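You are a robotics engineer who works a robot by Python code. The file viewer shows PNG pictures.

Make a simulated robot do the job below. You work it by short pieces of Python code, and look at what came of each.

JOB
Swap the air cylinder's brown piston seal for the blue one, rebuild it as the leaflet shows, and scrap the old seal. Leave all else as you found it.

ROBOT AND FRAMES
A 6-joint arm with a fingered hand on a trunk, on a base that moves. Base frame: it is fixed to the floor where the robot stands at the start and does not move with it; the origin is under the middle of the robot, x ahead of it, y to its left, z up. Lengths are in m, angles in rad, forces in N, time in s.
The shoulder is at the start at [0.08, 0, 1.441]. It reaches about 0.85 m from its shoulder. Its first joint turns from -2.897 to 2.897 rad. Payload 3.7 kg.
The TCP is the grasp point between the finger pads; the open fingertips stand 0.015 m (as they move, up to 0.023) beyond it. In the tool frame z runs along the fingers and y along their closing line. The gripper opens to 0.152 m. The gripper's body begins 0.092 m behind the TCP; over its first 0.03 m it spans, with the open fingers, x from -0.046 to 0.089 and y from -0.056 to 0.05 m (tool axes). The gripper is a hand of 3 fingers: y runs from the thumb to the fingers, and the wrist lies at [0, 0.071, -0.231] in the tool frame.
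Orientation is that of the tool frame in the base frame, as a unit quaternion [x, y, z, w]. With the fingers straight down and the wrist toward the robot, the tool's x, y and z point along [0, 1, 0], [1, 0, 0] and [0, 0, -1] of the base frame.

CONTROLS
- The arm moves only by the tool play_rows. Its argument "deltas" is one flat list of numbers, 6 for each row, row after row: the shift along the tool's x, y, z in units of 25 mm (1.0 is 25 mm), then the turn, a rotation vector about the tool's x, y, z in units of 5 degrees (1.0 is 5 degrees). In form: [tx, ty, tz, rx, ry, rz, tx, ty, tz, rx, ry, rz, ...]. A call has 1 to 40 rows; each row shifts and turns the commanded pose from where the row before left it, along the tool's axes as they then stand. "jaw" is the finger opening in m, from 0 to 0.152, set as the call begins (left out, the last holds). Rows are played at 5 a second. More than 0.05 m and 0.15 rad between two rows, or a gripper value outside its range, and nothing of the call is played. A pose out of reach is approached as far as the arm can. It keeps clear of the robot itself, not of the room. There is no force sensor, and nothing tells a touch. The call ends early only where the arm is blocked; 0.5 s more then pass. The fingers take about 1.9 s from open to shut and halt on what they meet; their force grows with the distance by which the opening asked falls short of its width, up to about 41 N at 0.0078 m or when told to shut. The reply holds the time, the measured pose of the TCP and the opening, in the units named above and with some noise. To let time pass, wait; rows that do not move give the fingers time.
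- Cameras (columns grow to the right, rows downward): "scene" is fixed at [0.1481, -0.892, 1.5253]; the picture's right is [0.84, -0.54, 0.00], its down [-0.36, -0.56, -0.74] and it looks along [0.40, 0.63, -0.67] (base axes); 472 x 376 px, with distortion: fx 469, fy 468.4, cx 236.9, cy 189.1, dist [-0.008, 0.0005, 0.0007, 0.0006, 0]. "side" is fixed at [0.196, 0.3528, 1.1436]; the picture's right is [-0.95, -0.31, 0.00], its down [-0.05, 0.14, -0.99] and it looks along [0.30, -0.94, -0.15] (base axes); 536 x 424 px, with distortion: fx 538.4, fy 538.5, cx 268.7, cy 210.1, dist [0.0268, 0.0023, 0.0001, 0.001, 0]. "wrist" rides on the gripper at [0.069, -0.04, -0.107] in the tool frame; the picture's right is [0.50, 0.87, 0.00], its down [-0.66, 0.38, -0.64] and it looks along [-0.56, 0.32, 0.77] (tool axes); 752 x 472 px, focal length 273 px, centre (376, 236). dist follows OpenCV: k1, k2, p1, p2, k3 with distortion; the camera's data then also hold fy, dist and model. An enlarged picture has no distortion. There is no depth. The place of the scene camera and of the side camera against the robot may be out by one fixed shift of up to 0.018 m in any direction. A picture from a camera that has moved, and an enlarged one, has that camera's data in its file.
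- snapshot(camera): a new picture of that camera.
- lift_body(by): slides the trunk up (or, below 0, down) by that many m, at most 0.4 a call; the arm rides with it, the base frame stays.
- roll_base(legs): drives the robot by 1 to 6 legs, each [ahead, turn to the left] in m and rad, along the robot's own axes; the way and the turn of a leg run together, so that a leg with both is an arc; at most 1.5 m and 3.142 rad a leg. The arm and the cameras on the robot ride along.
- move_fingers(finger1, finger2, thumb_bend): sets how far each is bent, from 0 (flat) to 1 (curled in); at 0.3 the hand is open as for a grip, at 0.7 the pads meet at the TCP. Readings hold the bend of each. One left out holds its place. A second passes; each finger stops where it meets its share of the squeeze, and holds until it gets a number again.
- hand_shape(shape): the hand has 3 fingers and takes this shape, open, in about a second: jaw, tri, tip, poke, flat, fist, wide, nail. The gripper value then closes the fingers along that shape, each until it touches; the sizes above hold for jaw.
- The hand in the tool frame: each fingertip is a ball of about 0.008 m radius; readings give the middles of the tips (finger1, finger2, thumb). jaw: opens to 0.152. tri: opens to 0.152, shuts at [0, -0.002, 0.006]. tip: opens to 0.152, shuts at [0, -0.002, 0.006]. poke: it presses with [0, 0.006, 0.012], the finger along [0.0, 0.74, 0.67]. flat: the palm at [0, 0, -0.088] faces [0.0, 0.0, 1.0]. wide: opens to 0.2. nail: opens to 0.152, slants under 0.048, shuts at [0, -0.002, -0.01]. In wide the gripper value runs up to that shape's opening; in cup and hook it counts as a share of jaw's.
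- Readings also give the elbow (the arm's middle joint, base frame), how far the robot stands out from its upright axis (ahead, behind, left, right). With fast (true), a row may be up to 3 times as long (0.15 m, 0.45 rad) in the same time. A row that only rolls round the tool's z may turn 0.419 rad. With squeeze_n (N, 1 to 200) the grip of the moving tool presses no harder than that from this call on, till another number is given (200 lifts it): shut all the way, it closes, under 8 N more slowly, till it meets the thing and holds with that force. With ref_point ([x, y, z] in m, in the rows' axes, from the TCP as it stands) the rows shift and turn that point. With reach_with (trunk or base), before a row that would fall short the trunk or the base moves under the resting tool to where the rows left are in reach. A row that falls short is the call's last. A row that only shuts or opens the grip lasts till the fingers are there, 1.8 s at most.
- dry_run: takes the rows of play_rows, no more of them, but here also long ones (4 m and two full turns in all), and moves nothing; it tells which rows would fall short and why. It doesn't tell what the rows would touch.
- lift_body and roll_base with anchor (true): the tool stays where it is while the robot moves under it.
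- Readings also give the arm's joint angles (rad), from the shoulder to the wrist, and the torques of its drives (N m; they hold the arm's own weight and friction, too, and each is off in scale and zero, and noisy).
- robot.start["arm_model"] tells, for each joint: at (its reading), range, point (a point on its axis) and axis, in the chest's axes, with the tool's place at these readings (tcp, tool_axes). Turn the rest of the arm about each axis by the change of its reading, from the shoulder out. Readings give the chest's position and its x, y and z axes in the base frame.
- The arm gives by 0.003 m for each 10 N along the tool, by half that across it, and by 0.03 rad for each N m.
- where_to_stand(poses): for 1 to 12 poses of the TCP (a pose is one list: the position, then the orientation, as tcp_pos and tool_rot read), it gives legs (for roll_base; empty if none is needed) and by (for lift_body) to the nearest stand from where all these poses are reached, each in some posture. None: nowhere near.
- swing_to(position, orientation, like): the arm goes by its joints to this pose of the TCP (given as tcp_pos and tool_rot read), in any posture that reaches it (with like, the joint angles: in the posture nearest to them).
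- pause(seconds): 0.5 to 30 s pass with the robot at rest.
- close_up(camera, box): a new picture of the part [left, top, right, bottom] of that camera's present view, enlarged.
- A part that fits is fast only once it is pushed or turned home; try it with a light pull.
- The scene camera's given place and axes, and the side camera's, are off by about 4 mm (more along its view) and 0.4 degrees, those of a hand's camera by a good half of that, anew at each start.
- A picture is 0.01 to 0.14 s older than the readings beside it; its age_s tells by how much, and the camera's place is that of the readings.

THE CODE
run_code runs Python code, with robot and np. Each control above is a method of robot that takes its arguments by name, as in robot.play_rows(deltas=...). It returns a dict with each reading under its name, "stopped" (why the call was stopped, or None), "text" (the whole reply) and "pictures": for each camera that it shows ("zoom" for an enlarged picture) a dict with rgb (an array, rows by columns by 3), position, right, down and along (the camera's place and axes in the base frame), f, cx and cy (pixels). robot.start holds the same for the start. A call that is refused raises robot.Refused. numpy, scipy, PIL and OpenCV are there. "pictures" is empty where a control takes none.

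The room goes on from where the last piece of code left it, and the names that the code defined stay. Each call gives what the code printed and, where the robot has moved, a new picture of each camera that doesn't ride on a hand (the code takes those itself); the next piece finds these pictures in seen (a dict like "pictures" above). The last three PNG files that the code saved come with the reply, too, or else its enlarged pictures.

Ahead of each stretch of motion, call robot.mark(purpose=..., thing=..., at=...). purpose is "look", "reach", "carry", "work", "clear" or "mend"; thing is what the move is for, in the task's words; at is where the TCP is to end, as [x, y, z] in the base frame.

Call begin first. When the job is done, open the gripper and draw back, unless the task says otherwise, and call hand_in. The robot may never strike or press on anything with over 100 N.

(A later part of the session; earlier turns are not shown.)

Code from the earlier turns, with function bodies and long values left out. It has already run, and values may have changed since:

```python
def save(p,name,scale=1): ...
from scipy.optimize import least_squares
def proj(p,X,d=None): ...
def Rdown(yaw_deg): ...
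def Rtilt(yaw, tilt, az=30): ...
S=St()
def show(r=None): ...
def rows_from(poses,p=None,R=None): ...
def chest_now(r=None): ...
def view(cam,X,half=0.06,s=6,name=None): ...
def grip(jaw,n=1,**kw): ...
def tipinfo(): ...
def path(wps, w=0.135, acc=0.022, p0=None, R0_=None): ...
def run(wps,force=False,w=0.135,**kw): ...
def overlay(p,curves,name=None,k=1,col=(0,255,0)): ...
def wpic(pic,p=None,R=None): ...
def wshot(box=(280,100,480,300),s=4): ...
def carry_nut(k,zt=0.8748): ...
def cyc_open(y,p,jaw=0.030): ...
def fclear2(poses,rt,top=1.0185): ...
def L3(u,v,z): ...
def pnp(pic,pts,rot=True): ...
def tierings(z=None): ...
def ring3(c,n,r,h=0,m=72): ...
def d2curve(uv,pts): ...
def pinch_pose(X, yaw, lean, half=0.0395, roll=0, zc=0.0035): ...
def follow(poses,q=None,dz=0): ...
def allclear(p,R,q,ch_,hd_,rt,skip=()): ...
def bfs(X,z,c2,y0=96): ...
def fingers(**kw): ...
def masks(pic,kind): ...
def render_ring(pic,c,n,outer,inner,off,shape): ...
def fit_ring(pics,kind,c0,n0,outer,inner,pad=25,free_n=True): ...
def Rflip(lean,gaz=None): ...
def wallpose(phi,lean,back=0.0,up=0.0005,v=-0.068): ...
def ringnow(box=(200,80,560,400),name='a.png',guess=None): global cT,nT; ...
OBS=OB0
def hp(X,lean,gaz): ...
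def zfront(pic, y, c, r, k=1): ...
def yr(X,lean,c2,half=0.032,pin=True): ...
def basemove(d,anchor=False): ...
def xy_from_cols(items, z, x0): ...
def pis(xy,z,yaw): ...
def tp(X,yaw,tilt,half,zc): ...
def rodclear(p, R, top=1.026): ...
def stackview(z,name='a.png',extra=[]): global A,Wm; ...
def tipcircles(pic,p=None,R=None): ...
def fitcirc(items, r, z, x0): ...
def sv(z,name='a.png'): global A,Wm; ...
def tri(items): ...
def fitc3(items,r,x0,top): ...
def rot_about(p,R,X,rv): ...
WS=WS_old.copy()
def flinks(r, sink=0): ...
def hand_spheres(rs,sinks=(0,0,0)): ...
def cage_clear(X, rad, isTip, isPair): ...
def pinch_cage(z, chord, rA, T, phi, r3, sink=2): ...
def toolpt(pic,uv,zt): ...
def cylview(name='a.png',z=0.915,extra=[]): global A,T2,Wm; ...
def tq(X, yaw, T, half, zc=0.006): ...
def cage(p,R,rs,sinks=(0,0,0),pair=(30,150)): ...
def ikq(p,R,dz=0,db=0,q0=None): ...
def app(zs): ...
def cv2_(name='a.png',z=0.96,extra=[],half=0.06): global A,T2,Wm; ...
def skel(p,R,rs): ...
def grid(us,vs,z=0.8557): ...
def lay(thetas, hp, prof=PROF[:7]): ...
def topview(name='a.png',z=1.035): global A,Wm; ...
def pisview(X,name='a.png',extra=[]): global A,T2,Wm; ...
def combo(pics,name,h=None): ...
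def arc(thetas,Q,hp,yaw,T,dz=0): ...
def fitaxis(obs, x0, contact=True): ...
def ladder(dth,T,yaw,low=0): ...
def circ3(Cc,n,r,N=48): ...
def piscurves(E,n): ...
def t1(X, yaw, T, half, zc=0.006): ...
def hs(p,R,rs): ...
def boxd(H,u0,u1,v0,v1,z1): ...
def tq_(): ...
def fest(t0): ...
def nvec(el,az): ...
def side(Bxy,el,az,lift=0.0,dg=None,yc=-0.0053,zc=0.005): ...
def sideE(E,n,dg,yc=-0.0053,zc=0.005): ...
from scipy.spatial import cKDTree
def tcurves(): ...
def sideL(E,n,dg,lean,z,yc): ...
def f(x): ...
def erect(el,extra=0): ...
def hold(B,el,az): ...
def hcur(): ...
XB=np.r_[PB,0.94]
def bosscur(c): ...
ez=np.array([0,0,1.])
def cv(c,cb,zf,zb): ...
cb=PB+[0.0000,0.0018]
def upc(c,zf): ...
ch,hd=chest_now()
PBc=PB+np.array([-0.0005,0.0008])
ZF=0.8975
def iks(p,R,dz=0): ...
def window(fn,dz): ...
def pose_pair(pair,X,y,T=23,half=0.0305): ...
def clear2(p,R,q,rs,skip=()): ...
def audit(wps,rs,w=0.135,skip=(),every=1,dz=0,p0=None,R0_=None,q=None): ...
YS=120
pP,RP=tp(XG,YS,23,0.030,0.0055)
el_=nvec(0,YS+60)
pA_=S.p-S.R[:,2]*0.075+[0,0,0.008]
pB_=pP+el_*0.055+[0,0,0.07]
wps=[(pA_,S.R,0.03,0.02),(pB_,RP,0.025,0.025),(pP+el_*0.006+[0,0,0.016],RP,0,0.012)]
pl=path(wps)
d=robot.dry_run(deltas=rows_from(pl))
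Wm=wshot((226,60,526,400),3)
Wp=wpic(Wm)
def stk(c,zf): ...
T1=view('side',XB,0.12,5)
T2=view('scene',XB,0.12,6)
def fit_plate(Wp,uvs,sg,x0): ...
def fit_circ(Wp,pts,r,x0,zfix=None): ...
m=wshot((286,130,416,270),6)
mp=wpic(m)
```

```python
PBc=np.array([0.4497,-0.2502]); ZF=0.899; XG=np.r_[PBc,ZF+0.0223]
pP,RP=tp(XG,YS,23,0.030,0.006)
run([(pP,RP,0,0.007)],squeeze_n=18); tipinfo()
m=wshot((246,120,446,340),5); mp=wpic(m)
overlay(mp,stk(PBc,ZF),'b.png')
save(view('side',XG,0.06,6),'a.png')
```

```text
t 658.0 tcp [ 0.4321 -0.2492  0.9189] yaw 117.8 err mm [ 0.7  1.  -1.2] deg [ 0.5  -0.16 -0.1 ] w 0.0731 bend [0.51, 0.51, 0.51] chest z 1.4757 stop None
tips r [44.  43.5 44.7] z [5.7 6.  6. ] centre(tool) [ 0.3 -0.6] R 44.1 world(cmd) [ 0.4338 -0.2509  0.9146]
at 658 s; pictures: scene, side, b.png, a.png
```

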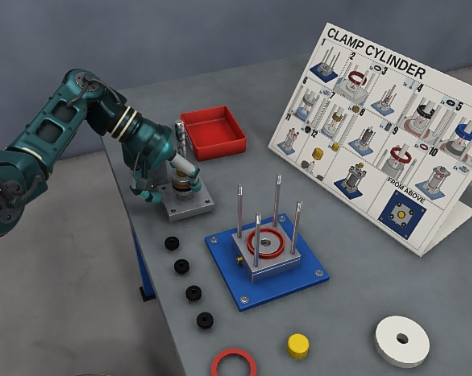

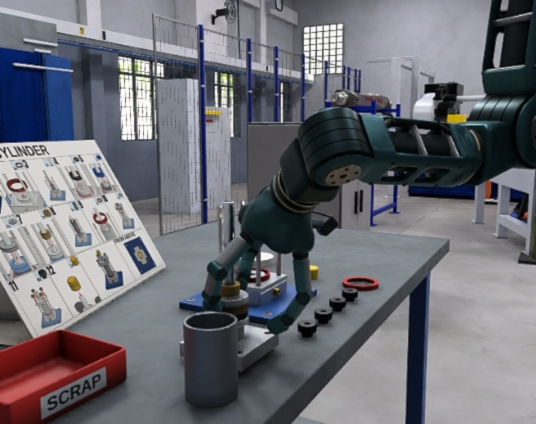

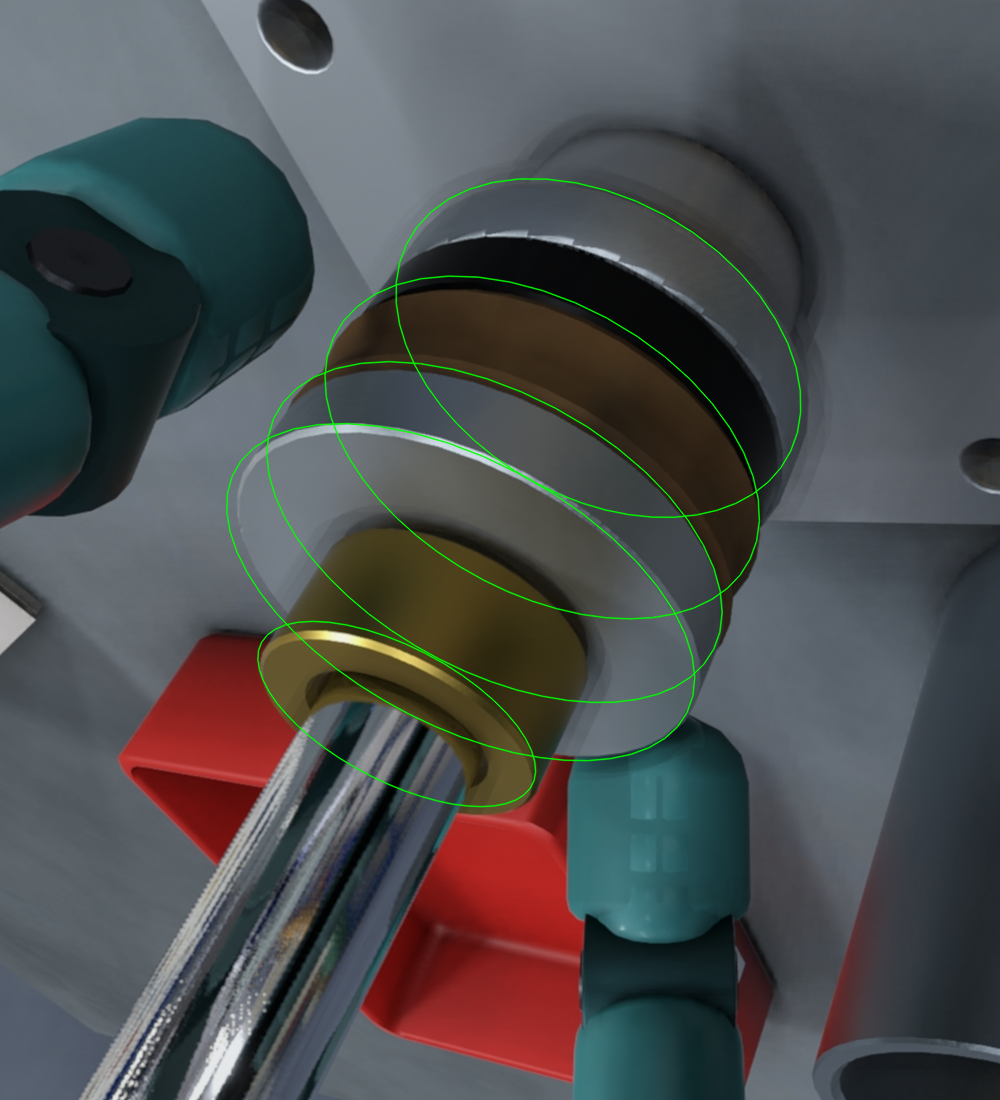

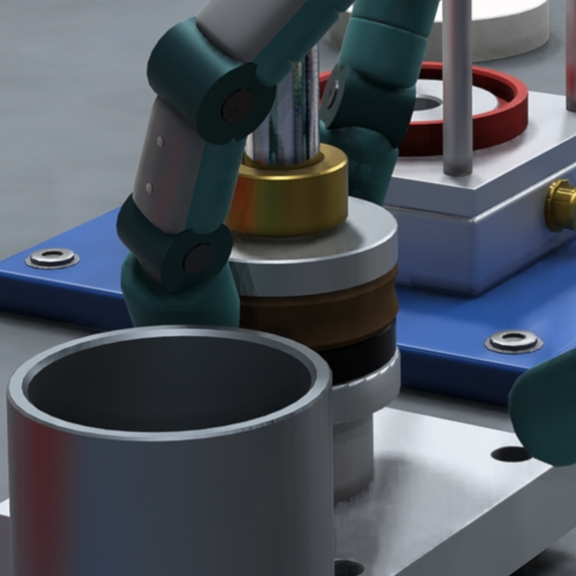

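```python
fingers(finger1=0.62,finger2=0.61,thumb_bend=0.566); tipinfo()
robot.mark(purpose='carry',thing='brown piston seal with washer and spacer',at=tp(np.r_[WS[:2]+[-0.014,0],0.880],YS,23,0.03,0.006)[0].tolist())
run([(S.p+[0,0,0.009],S.R,0,0.004)]); tipinfo()
m=wshot((246,120,446,340),5); mp=wpic(m)
overlay(mp,stk(PBc,ZF),'b.png')
save(view('side',XG,0.06,6),'a.png')
```

```text
t 659.3 tcp [ 0.431  -0.2495  0.9203] yaw 117.9 err mm [-0.4  0.7  0.2] deg [ 0.5  -0.28  0.05] w 0.0367 bend [0.62, 0.55, 0.57] chest z 1.4757 stop None
tips mm [[21.3, 11.6, 6.8], [-29.8, 17.7, 8.1], [0.4, -34.5, 6.8]] chord 60.3
tips r [24.3 34.7 34.5] z [6.8 8.1 6.8] centre(tool) [-6.4 -3.6] R 31.6 world(cmd) [ 0.441  -0.2501  0.9163]
t 660.3 tcp [ 0.4307 -0.2493  0.9289] yaw 118.0 err mm [-0.7  0.9 -0.2] deg [ 0.47 -0.17  0.04] w 0.0355 bend [0.62, 0.55, 0.57] chest z 1.4756 stop None
tips r [23.3 36.  34.5] z [6.3 7.9 6.8] centre(tool) [-7.8 -3.7] R 31.9 world(cmd) [ 0.4421 -0.2495  0.926 ]
at 660 s; pictures: scene, side, b.png, a.png
```

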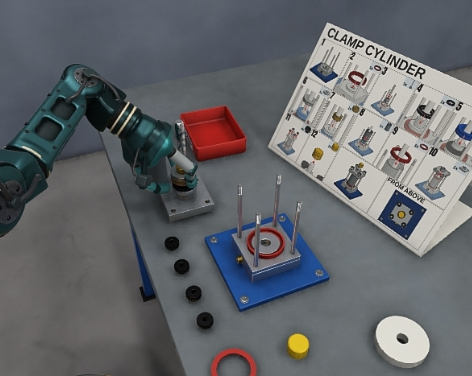

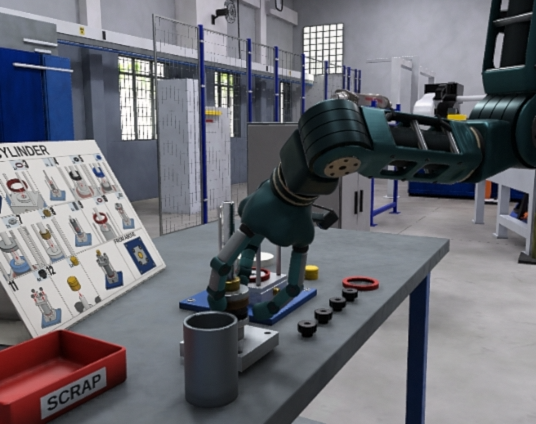

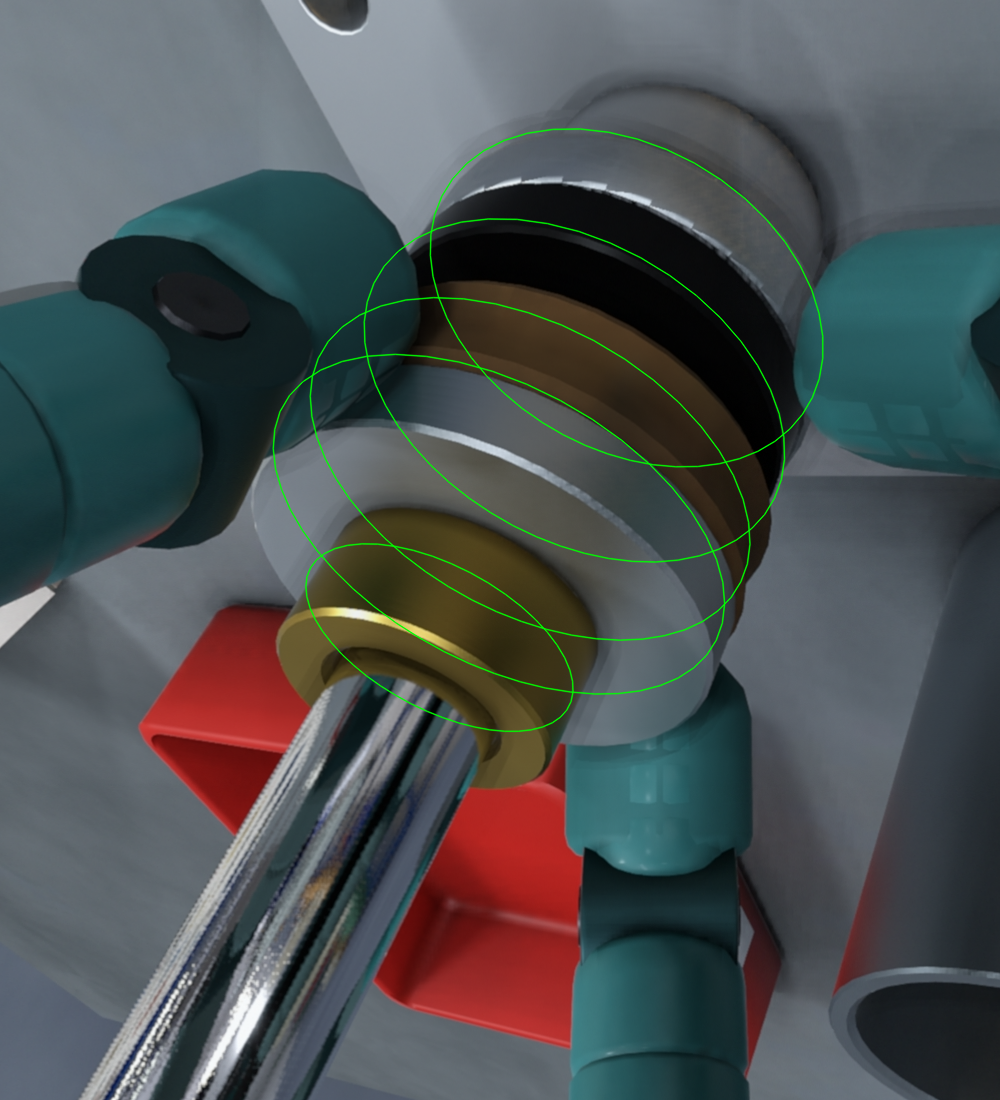

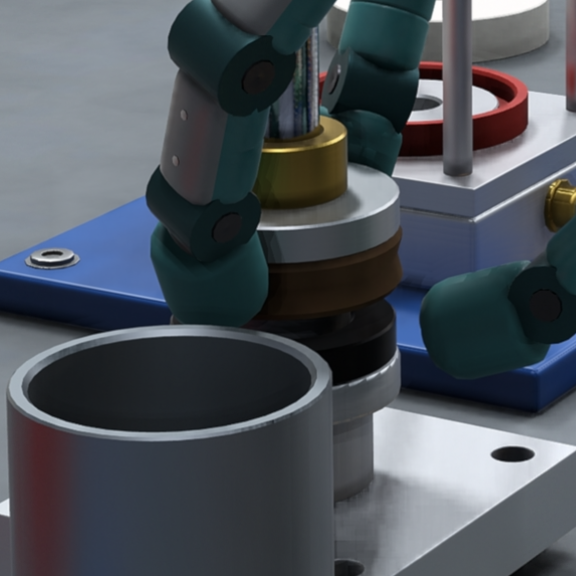

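```python
pL=pP+[0,0,0.095]
run([(pL,RP,0,0.012)]); tipinfo()
Xc=np.r_[PBc,0.99]
T1=view('side',Xc,0.11,5); Wm=wshot((246,100,486,340),4)
combo([overlay(T1,upc(cb,0.8995)),Wm],'a.png')
```

```text
t 662.4 tcp [ 0.4307 -0.2499  1.0145] yaw 117.9 err mm [-0.7  0.3 -0.6] deg [ 0.36 -0.2   0.02] w 0.0356 bend [0.62, 0.55, 0.57] chest z 1.4756 stop None
tips r [23.3 36.  34.2] z [6.3 7.9 7.5] centre(tool) [-7.8 -3.4] R 31.7 world(cmd) [ 0.442  -0.2492  1.0117]
at 662 s; pictures: scene, side, a.png
```

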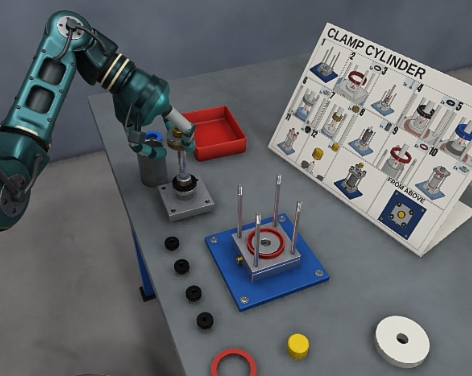

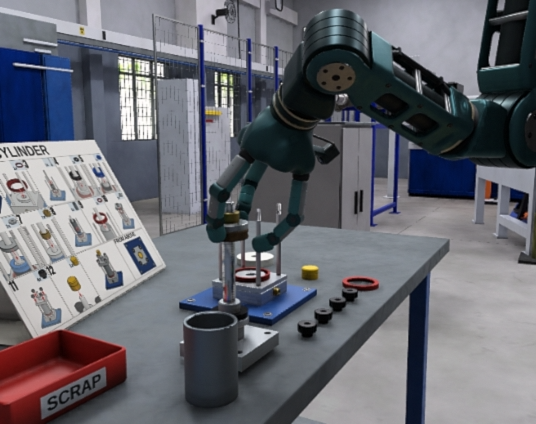

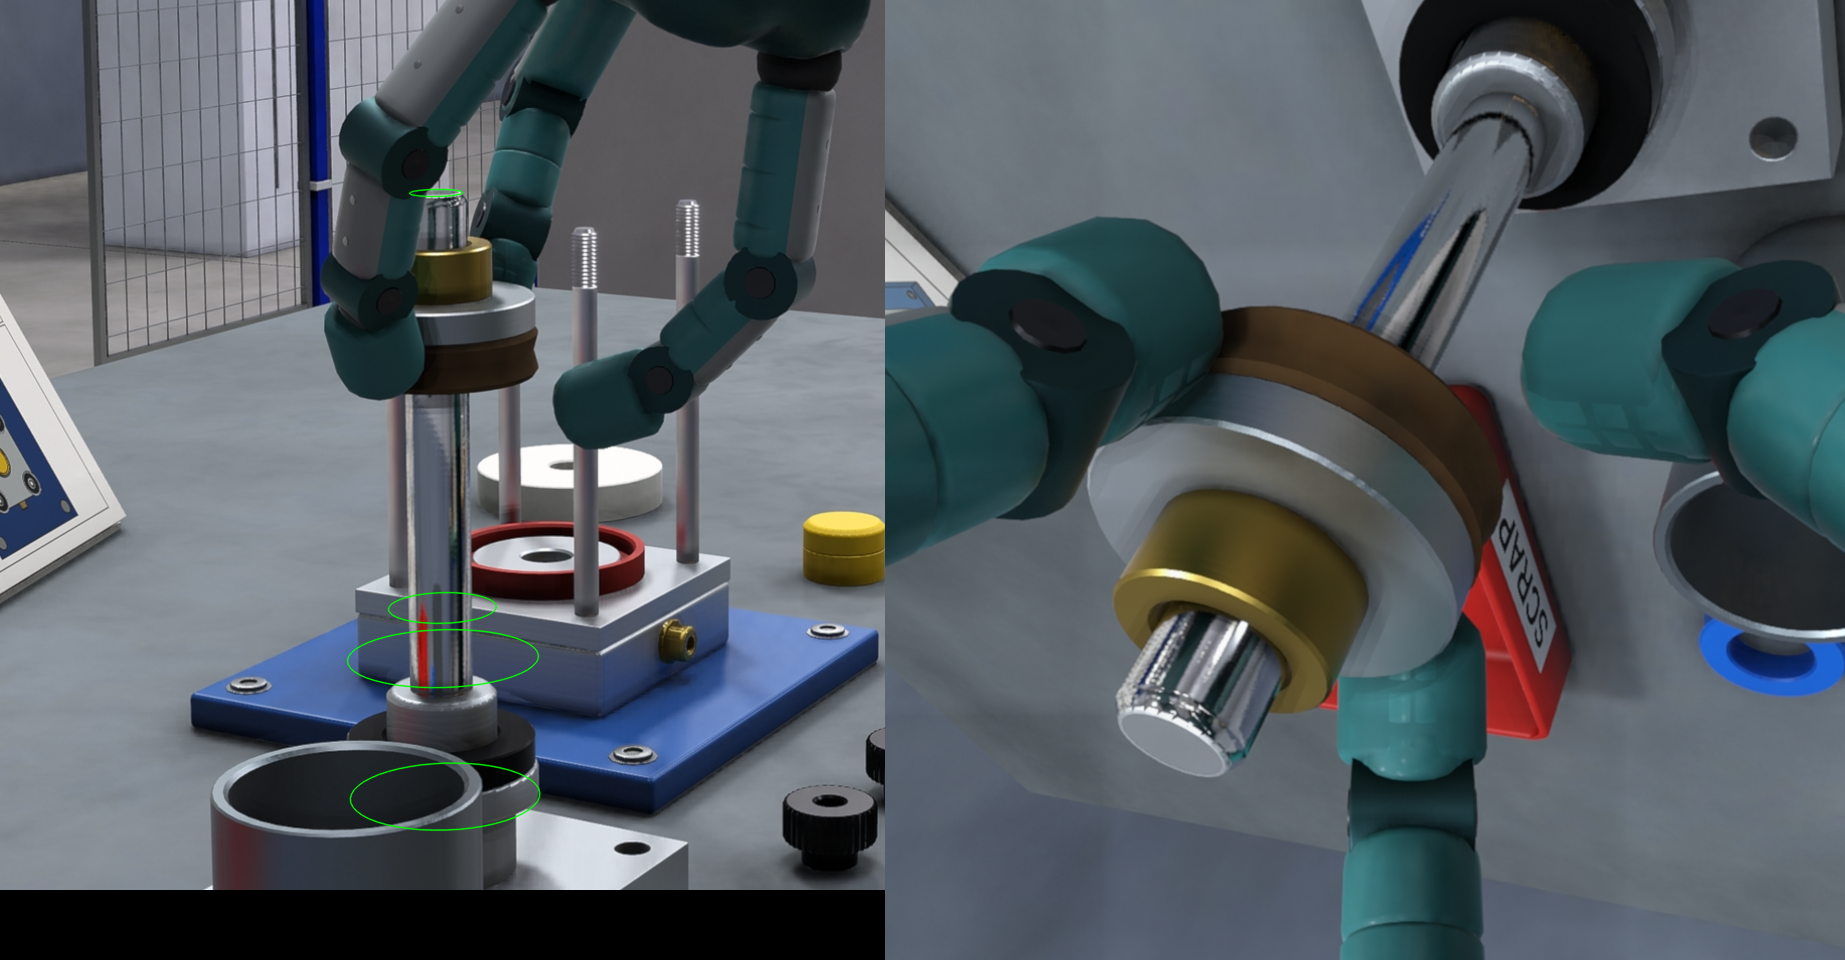

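```python
SP=WS[:2]+np.array([-0.015,0.0])
def pst(z,c=None,y=118): return tp(np.r_[SP if c is None else c,z],y,23,0.030,0.006)
wps=[(pP+[0,0,0.158],RP,0.012,0.012),(*pst(1.075,SP+[-0.02,0.10],119),0.06,0.028),(*pst(0.95),0.03,0.025),(*pst(0.8776+0.014),0,0.012)]
Q=audit(wps,(23,36,34.5),skip=('pis',))
pl=path(wps); print(np.array([p+R@(RP.T@(XG-pP)) for p,R in pl[:9]]).round(4))
```

```text
29 rows rod13 rod13 rod13 rod15 rod22 rod17 rod23 rod43 cyl48 cyl37 cyl31 cyl31 cyl30 cyl30 cyl30 cyl35 cyl49 cyl58 cyl69 cyl77 cyl85 cyl93 whit84 whit64 whit46 whit32 whit21 whit11 whit4
q range [-1.1  -0.02  0.    1.02 -1.04 -1.9  -2.5 ] [ 0.34  0.37  0.    2.28 -0.17 -0.45 -1.56] max step 0.12
[[ 0.4497 -0.2502  1.0281]
 [ 0.4497 -0.2502  1.04  ]
 [ 0.4497 -0.2502  1.0518]
 [ 0.4497 -0.2502  1.0637]
 [ 0.4506 -0.2538  1.0769]
 [ 0.4572 -0.279   1.079 ]
 [ 0.4641 -0.3057  1.0786]
 [ 0.471  -0.3325  1.0783]
 [ 0.478  -0.3593  1.078 ]]
at 662 s; pictures: none, as the robot has not moved
```

```python
run(wps); tipinfo()
Xc=np.r_[SP,0.89]
T1=view('side',Xc,0.08,6); T2=view('scene',Xc,0.08,6); Wm=wshot((226,60,526,360),3); Wp=wpic(Wm)
cur=[circ3(np.r_[WS[:2],z],ez,r) for z,r in ((0.8715,0.04),(0.8557,0.04),(0.8715,0.009))]+[circ3(np.r_[SP,0.8776+0.014+h],ez,0.0243) for h in (-0.006,0.014)]
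combo([overlay(T1,cur),overlay(T2,cur)],'a.png'); overlay(Wp,cur,'b.png')
```

```text
t 668.6 tcp [ 0.544  -0.7067  0.8879] yaw 116.2 err mm [ 0.3 -1.  -2.5] deg [ 0.61 -0.35  0.37] w 0.0352 bend [0.62, 0.55, 0.57] chest z 1.4757 stop None
tips r [23.3 36.  34.2] z [6.3 7.9 7.5] centre(tool) [-7.8 -3.4] R 31.7 world(cmd) [ 0.5544 -0.7051  0.887 ]
at 669 s; pictures: scene, side, a.png, b.png
```

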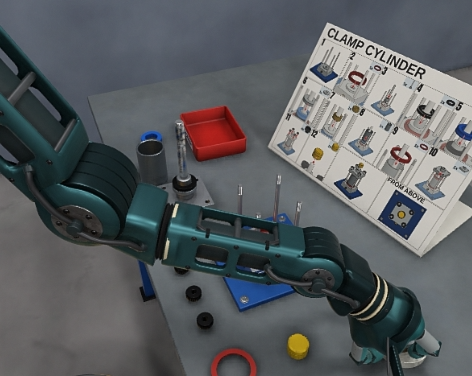

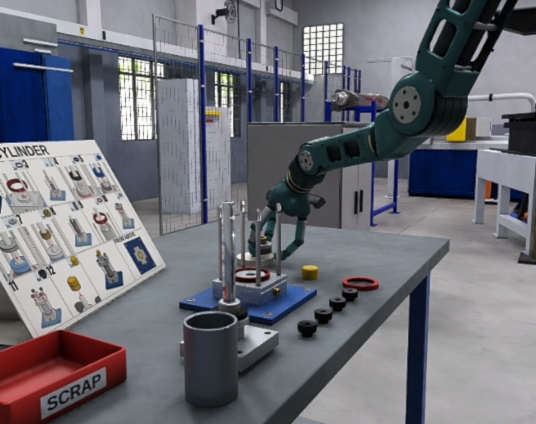

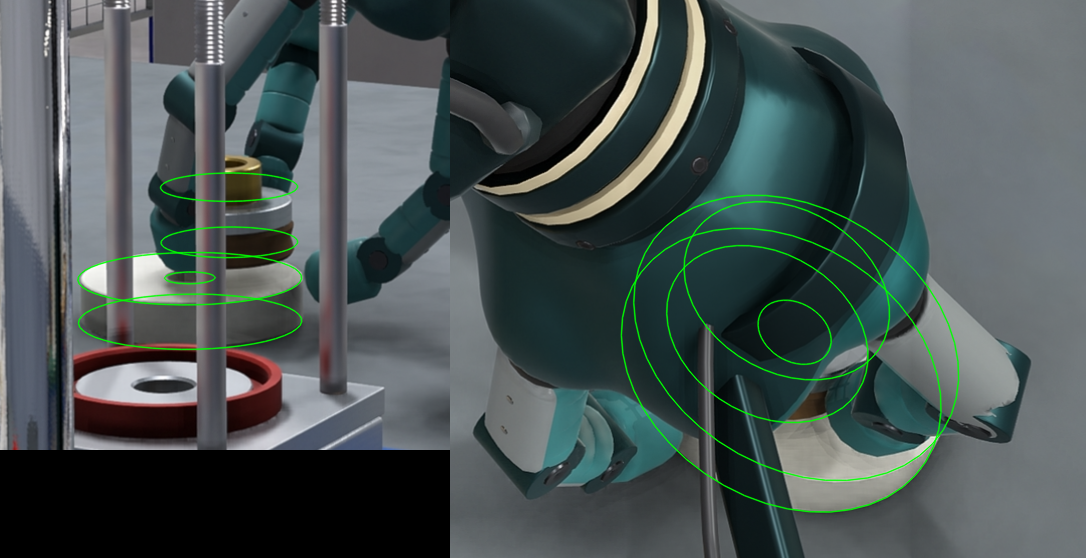

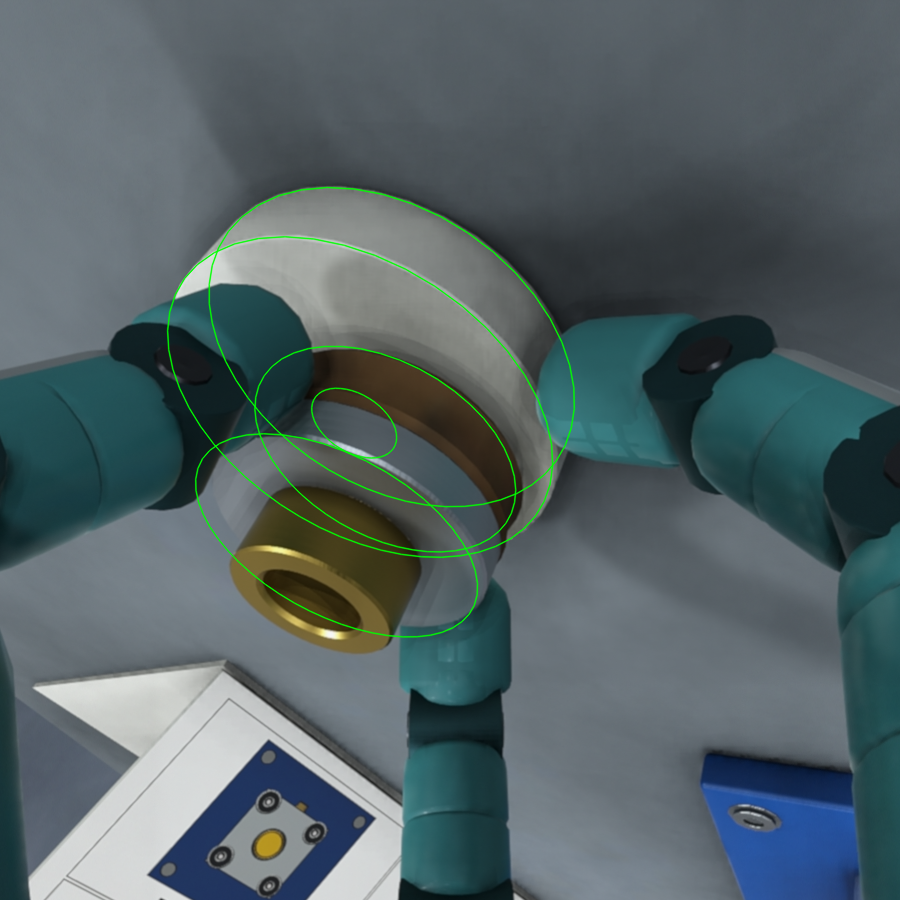

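```python
run([(S.p+[-0.0015,0,-0.0095],S.R,0,0.004)]); tipinfo()
a=view('side',Xc,0.06,6)
robot.mark(purpose='clear',thing='brown piston seal with washer and spacer',at=(S.p+[0,0,0.06]).tolist())
fingers(finger2=0.52,thumb_bend=0.52)
b=view('side',Xc,0.06,6); Wm=wshot((226,60,526,360),3); Wp=wpic(Wm)
combo([overlay(a,[],k=2),overlay(b,[],k=2)],'a.png'); save(Wm,'b.png')
```

```text
t 669.7 tcp [ 0.5443 -0.7056  0.8788] yaw 116.3 err mm [ 2.1  0.1 -2.1] deg [ 0.58 -0.24  0.36] w 0.0352 bend [0.62, 0.55, 0.57] chest z 1.4757 stop None
tips r [23.3 36.  34.2] z [6.3 7.9 7.5] centre(tool) [-7.8 -3.4] R 31.7 world(cmd) [ 0.5529 -0.7051  0.8775]
t 670.7 tcp [ 0.544  -0.7054  0.8792] yaw 116.2 err mm [ 1.8  0.3 -1.7] deg [ 0.47 -0.26  0.34] w 0.0433 bend [0.62, 0.52, 0.52] chest z 1.4757 stop None
tips mm [[19.8, 12.3, 6.3], [-37.1, 22.8, 7.8], [-0.6, -43.3, 5.8]] chord 75.5
at 671 s; pictures: scene, side, a.png, b.png
```

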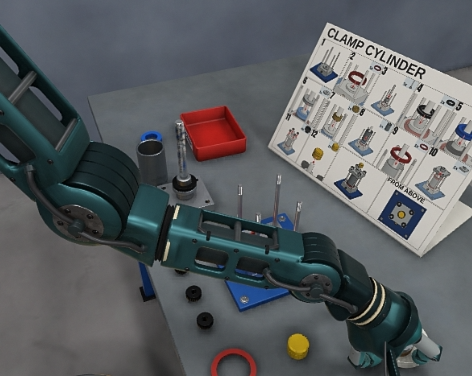

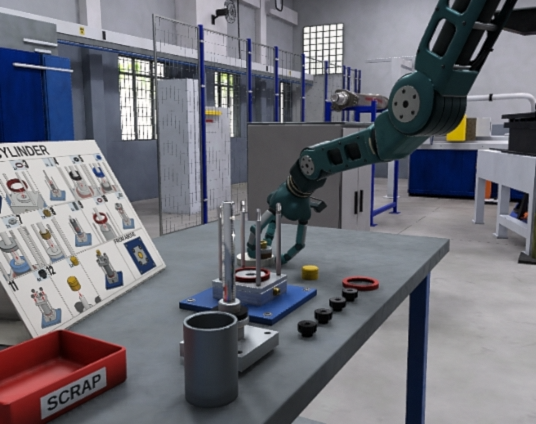

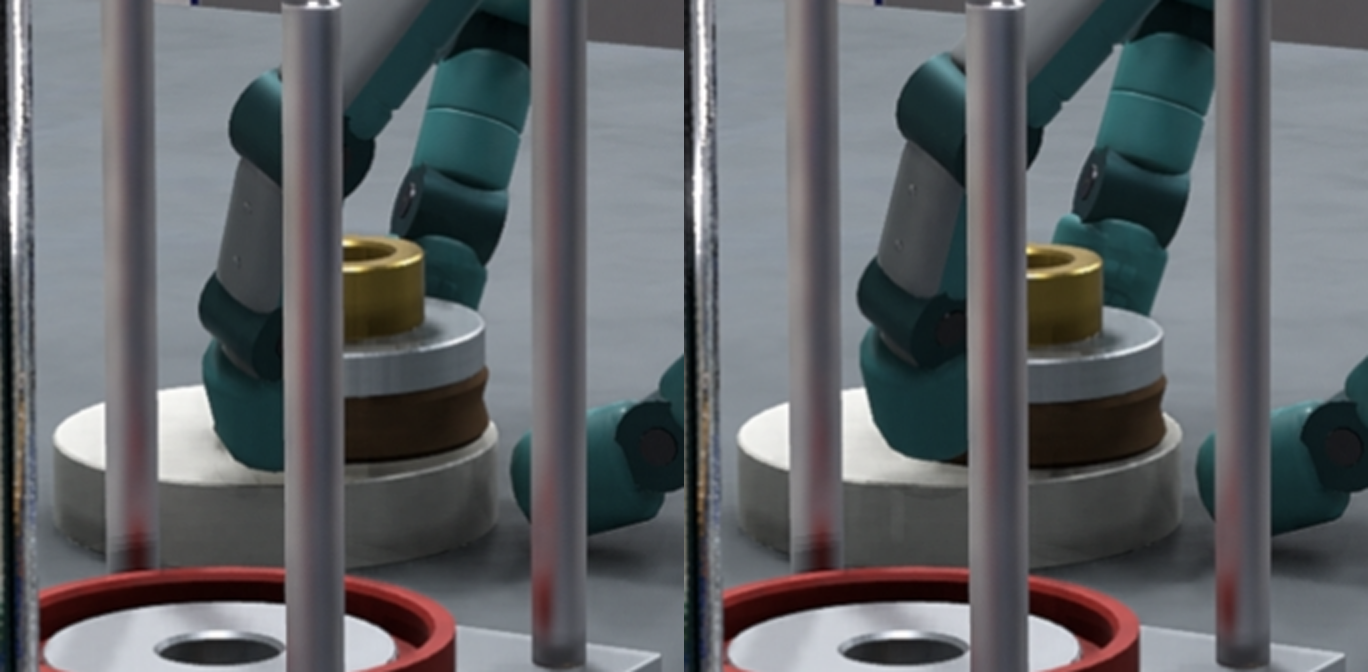

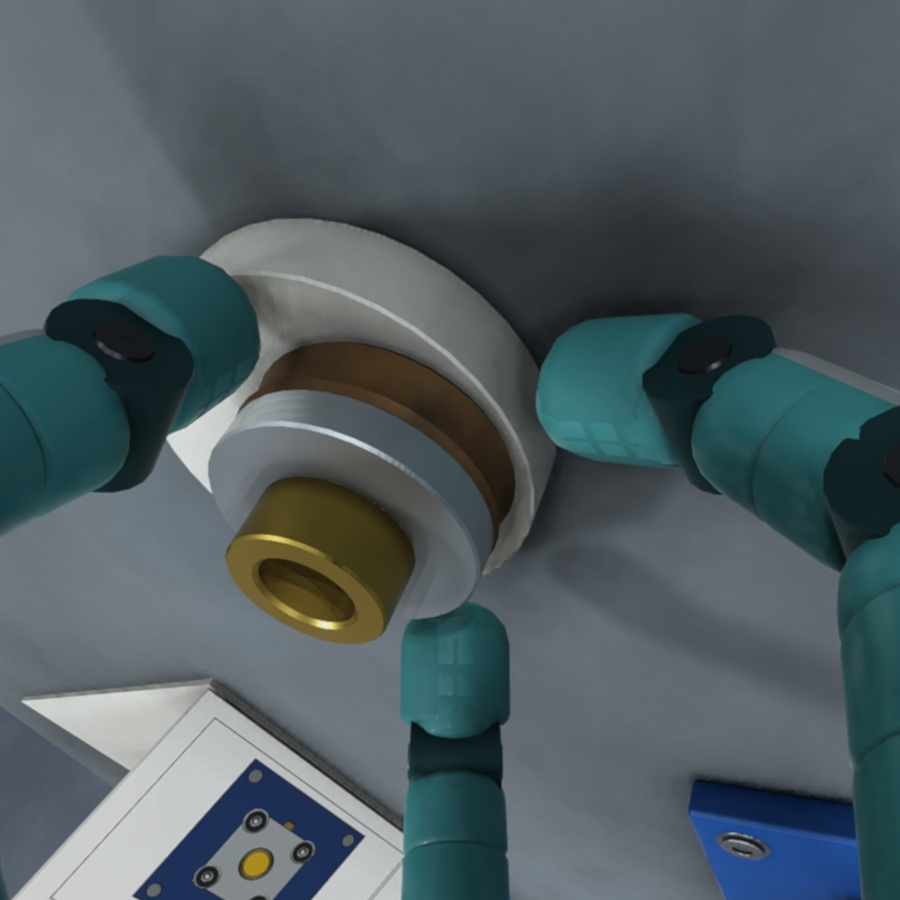

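```python
print(fit_circ(Wp,[(213,452),(228,435),(260,423),(300,421),(350,433),(400,462),(445,505),(472,550),(476,580),(455,610),(420,619)],0.0238,[563,-706,892],zfix=0.8916))
Xb=np.array([0.55,-0.06,0.87]); T2=view('scene',Xb,0.15,6); T1=view('side',np.array([0.5,-0.03,0.87]),0.09,5)
sx=np.array([0.484,-0.019]); cur=[circ3(np.r_[sx,0.8679],ez,r) for r in (0.014,0.0243)]
bx=[L3(u,v,0.892) for u,v in ((-0.026,0.315),(0.092,0.315),(0.092,0.465),(-0.026,0.465),(-0.026,0.315))]
combo([overlay(T2,cur+[np.array(bx)]),overlay(T1,cur+[np.array(bx)])],'a.png')
```

```text
circle [ 562.2 -705.5  892. ] [0.1 0.7 0.5 2.2 3.6 0.8 2.6 2.2 0.5 2.7 1.8]
[ 562.24008364 -705.49874623  892.        ]
at 671 s; pictures: a.png
```

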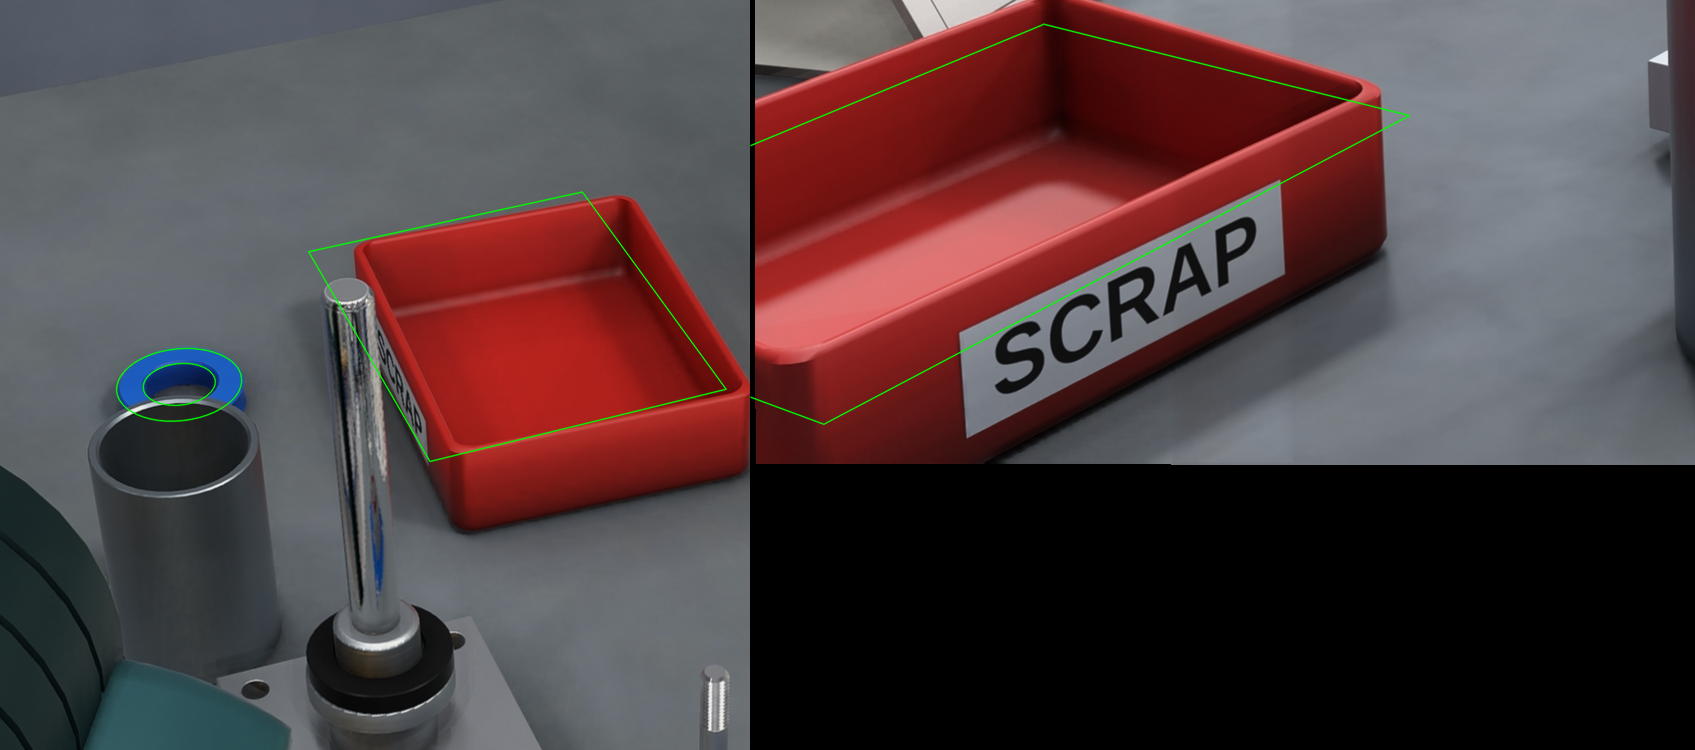

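```python
STK=np.array([0.5622,-0.7055]); OBS['stack']=(STK,0.0245,0.905); OBS['pis']=(PBc,0.0245,0.916); OBS['bin']=(np.array([0.612,-0.088]),0.085,0.897)
SB=np.array([0.4835,-0.0195]); YB=190
p0=S.p+[-0.006,0,0.05]
wps=[(p0,S.R,0.025,0.02),(np.array([0.53,-0.585,1.075]),Rtilt(128,12,30),0.06,0.04),(np.array([0.53,-0.22,1.09]),Rdown(172),0.07,0.045),(np.r_[SB,1.0],Rdown(YB),0.04,0.04),(np.r_[SB,0.94],Rdown(YB),0,0.025)]
Q=audit(wps,(40,43,43),skip=('white',))
```

```text
23 rows stac3 stac13 stac36 stac66 cyl66 cyl53 cyl41 cyl39 cyl36 cyl39 cyl42 cyl46 rod63 rod58 rod40 rod40 rod51 rod75 barr73 barr68 barr63 barr51 bin38
q range [-1.18  0.26  0.    0.98 -0.49 -1.64 -2.67] [ 0.35  0.57  0.    2.03 -0.16 -0.49 -2.32] max step 0.18
at 671 s; pictures: none, as the robot has not moved
```

```python
robot.mark(purpose='reach',thing='blue piston seal',at=[SB[0],SB[1],0.870])
run(wps)
r=robot.lift_body(by=-0.04); S.r=r; z0=ch[2]; ch,hd=chest_now(); S.p=S.p+[0,0,-0.04]; print('chest moved',ch[2]-z0); show()
Wm=wshot((276,80,476,280),4); Wp=wpic(Wm)
overlay(Wp,[circ3(np.r_[SB,0.8679],ez,r) for r in (0.014,0.0243)]+[circ3(np.r_[SB,0.8557],ez,0.0243)],'b.png')
```

```text
t 675.8 tcp [ 0.4823 -0.0198  0.9393] yaw -170.2 err mm [-1.2 -0.3 -0.7] deg [ 0.5  -0.12 -0.18] w 0.0429 bend [0.62, 0.52, 0.52] chest z 1.4757 stop None
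chest moved -0.041099999999999914
t 676.8 tcp [ 0.4832 -0.0203  0.9001] yaw -170.2 err mm [-0.3 -0.8  0.1] deg [ 0.59 -0.19 -0.18] w 0.0429 bend [0.62, 0.52, 0.52] chest z 1.4354 stop None
at 677 s; pictures: scene, side, b.png
```

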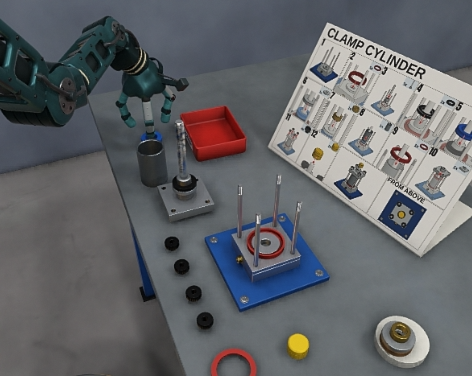

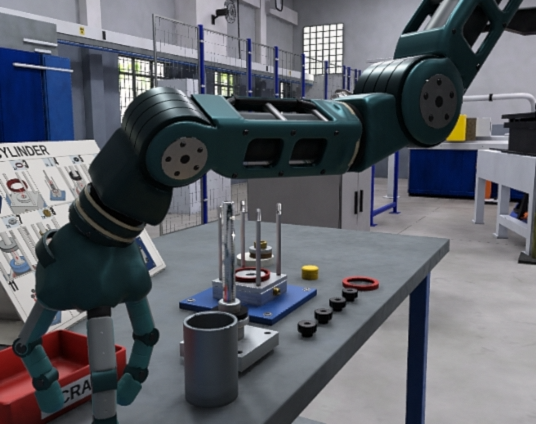

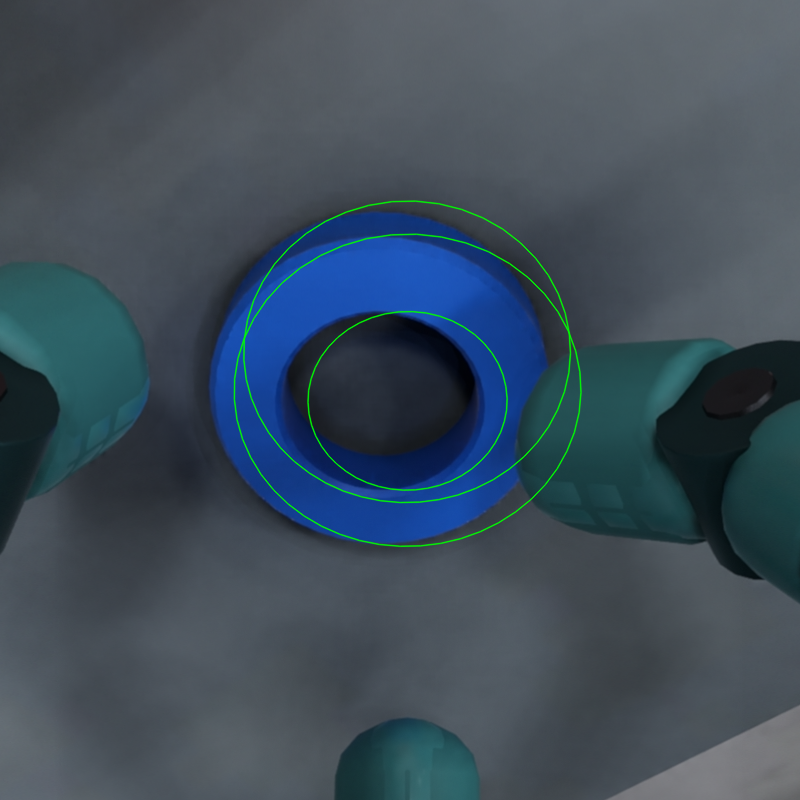

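```python
x=fit_circ(Wp,[(277,400),(380,312),(484,400),(380,490),(308,335),(453,335),(306,463),(455,463)],0.0147,[484,-19,868],zfix=0.8679)
SB=x[:2]/1000
run([(np.r_[SB,0.892],Rdown(YB),0.004,0.005),(np.r_[SB,0.8700],Rdown(YB),0,0.008)],jaw=0.068); tipinfo()
grip(0.040,n=2,squeeze_n=12); tipinfo()
Wm=wshot((276,100,476,320),4); Wp=wpic(Wm)
overlay(Wp,[circ3(np.r_[SB,0.8679],ez,r) for r in (0.0147,0.0243)]+[circ3(np.r_[SB,0.8557],ez,0.0243)],'b.png')
```

```text
circle [486.2 -17.  868. ] [1.1 4.7 1.  4.7 1.7 0.6 2.2 3.3]
t 678.3 tcp [ 0.4853 -0.017   0.872 ] yaw -170.2 err mm [-0.9 -0.   2. ] deg [ 0.5  -0.12 -0.18] w 0.067 bend [0.52, 0.53, 0.52] chest z 1.4355 stop None
tips r [42.5 40.9 41.9] z [6.4 6.1 5.8] centre(tool) [ 0.9 -0.1] R 41.8 world(cmd) [ 0.4865 -0.0179  0.8639]
t 680.0 tcp [ 0.4857 -0.0162  0.8741] yaw -170.2 err mm [-0.5  0.8  4.1] deg [ 0.6  -0.35 -0.18] w 0.0409 bend [0.61, 0.62, 0.6] chest z 1.4359 stop None
tips r [26.4 25.7 24.3] z [3.6 4.4 5.2] centre(tool) [0.4 1.2] R 25.5 world(cmd) [ 0.4851 -0.0176  0.8656]
at 680 s; pictures: scene, side, b.png
```

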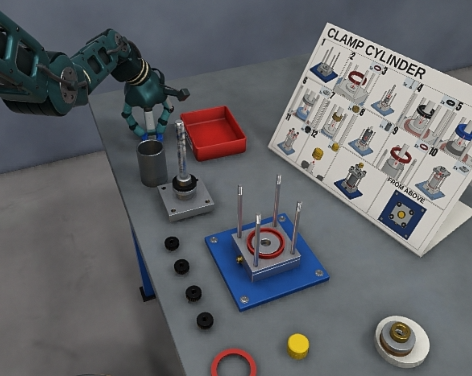

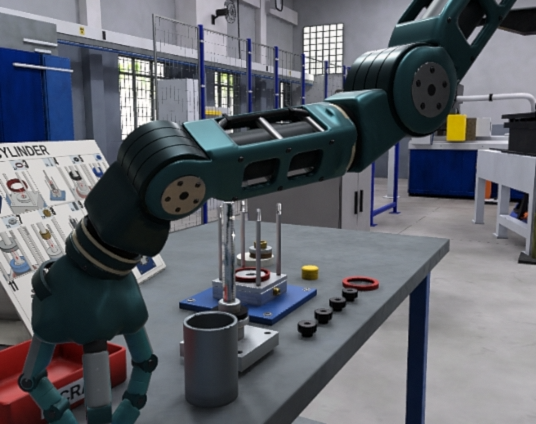

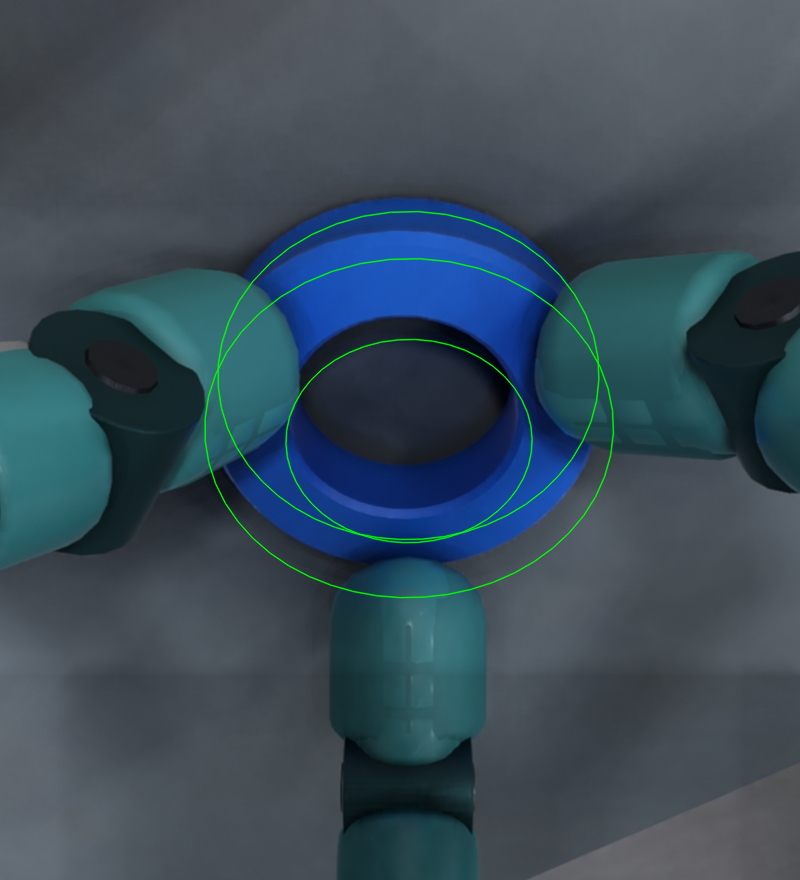

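```python
def fit_multi(Wp,sets,x0):
    def f(x):
        o=[]
        for pts,r,h in sets:
            uv=proj(Wp,circ3(np.r_[x[:2],x[2]+h*1000]/1000,ez,r,1440),None); o+=list(cKDTree(uv).query(np.array(pts,float))[0])
        return o
    s=least_squares(f,x0,diff_step=3e-4); print('fit',s.x.round(1),np.round(s.fun,1)); return s.x/1000
x=fit_multi(Wp,[([(405,230),(300,253),(510,254),(226,465),(270,520),(340,555),(470,557),(540,520),(589,455)],0.0243,-0.0005),([(405,198),(300,228),(510,230)],0.0243,-0.0117)],[486,-17,862])
print('seal top in tool frame',S.R.T@(x-S.p))
```

```text
fit [486.2 -16.3 861.2] [3.9 6.3 4.9 0.7 0.5 0.7 1.7 1.1 0.4 4.  4.5 6.2]
seal top in tool frame [-6.78710821e-04 -7.31892357e-05  8.84363688e-03]
at 680 s; pictures: none, as the robot has not moved
```

```python
robot.mark(purpose='mend',thing='blue piston seal',at=[0.4862,-0.0168,0.8645])
grip(0.066,n=2); print(tq_())
run([(np.array([0.4864,-0.0168,0.8640]),Rdown(YB),0,0.005)]); tipinfo(); print(tq_())
Wm=wshot((276,100,476,320),4); Wp=wpic(Wm); SB=S.p[:2].copy()
overlay(Wp,[circ3(np.r_[SB,S.p[2]+0.002],ez,r) for r in (0.0147,0.0243)]+[circ3(np.r_[SB,S.p[2]-0.0102],ez,0.0243)],'b.png')
```

```text
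t 681.1 tcp [ 0.4854 -0.016   0.8705] yaw -170.0 err mm [-0.8  1.   0.5] deg [ 0.59 -0.19 -0.02] w 0.0663 bend [0.53, 0.53, 0.52] chest z 1.4358 stop None
[ 0.5  14.91 -0.3   5.76 -0.33  0.46  0.12]
t 681.8 tcp [ 0.4846 -0.018   0.8661] yaw -170.0 err mm [-1.8 -1.2  2.1] deg [ 0.42 -0.21 -0.02] w 0.0664 bend [0.53, 0.53, 0.52] chest z 1.4359 stop None
tips r [41.4 41.5 42.2] z [5.7 6.4 6. ] centre(tool) [-0.1 -0.5] R 41.7 world(cmd) [ 0.4869 -0.0167  0.858 ]
[ 6.800e-01  1.401e+01  1.000e-02  4.080e+00 -1.500e-01  6.000e-01
  2.400e-01]
at 682 s; pictures: scene, side, b.png
```

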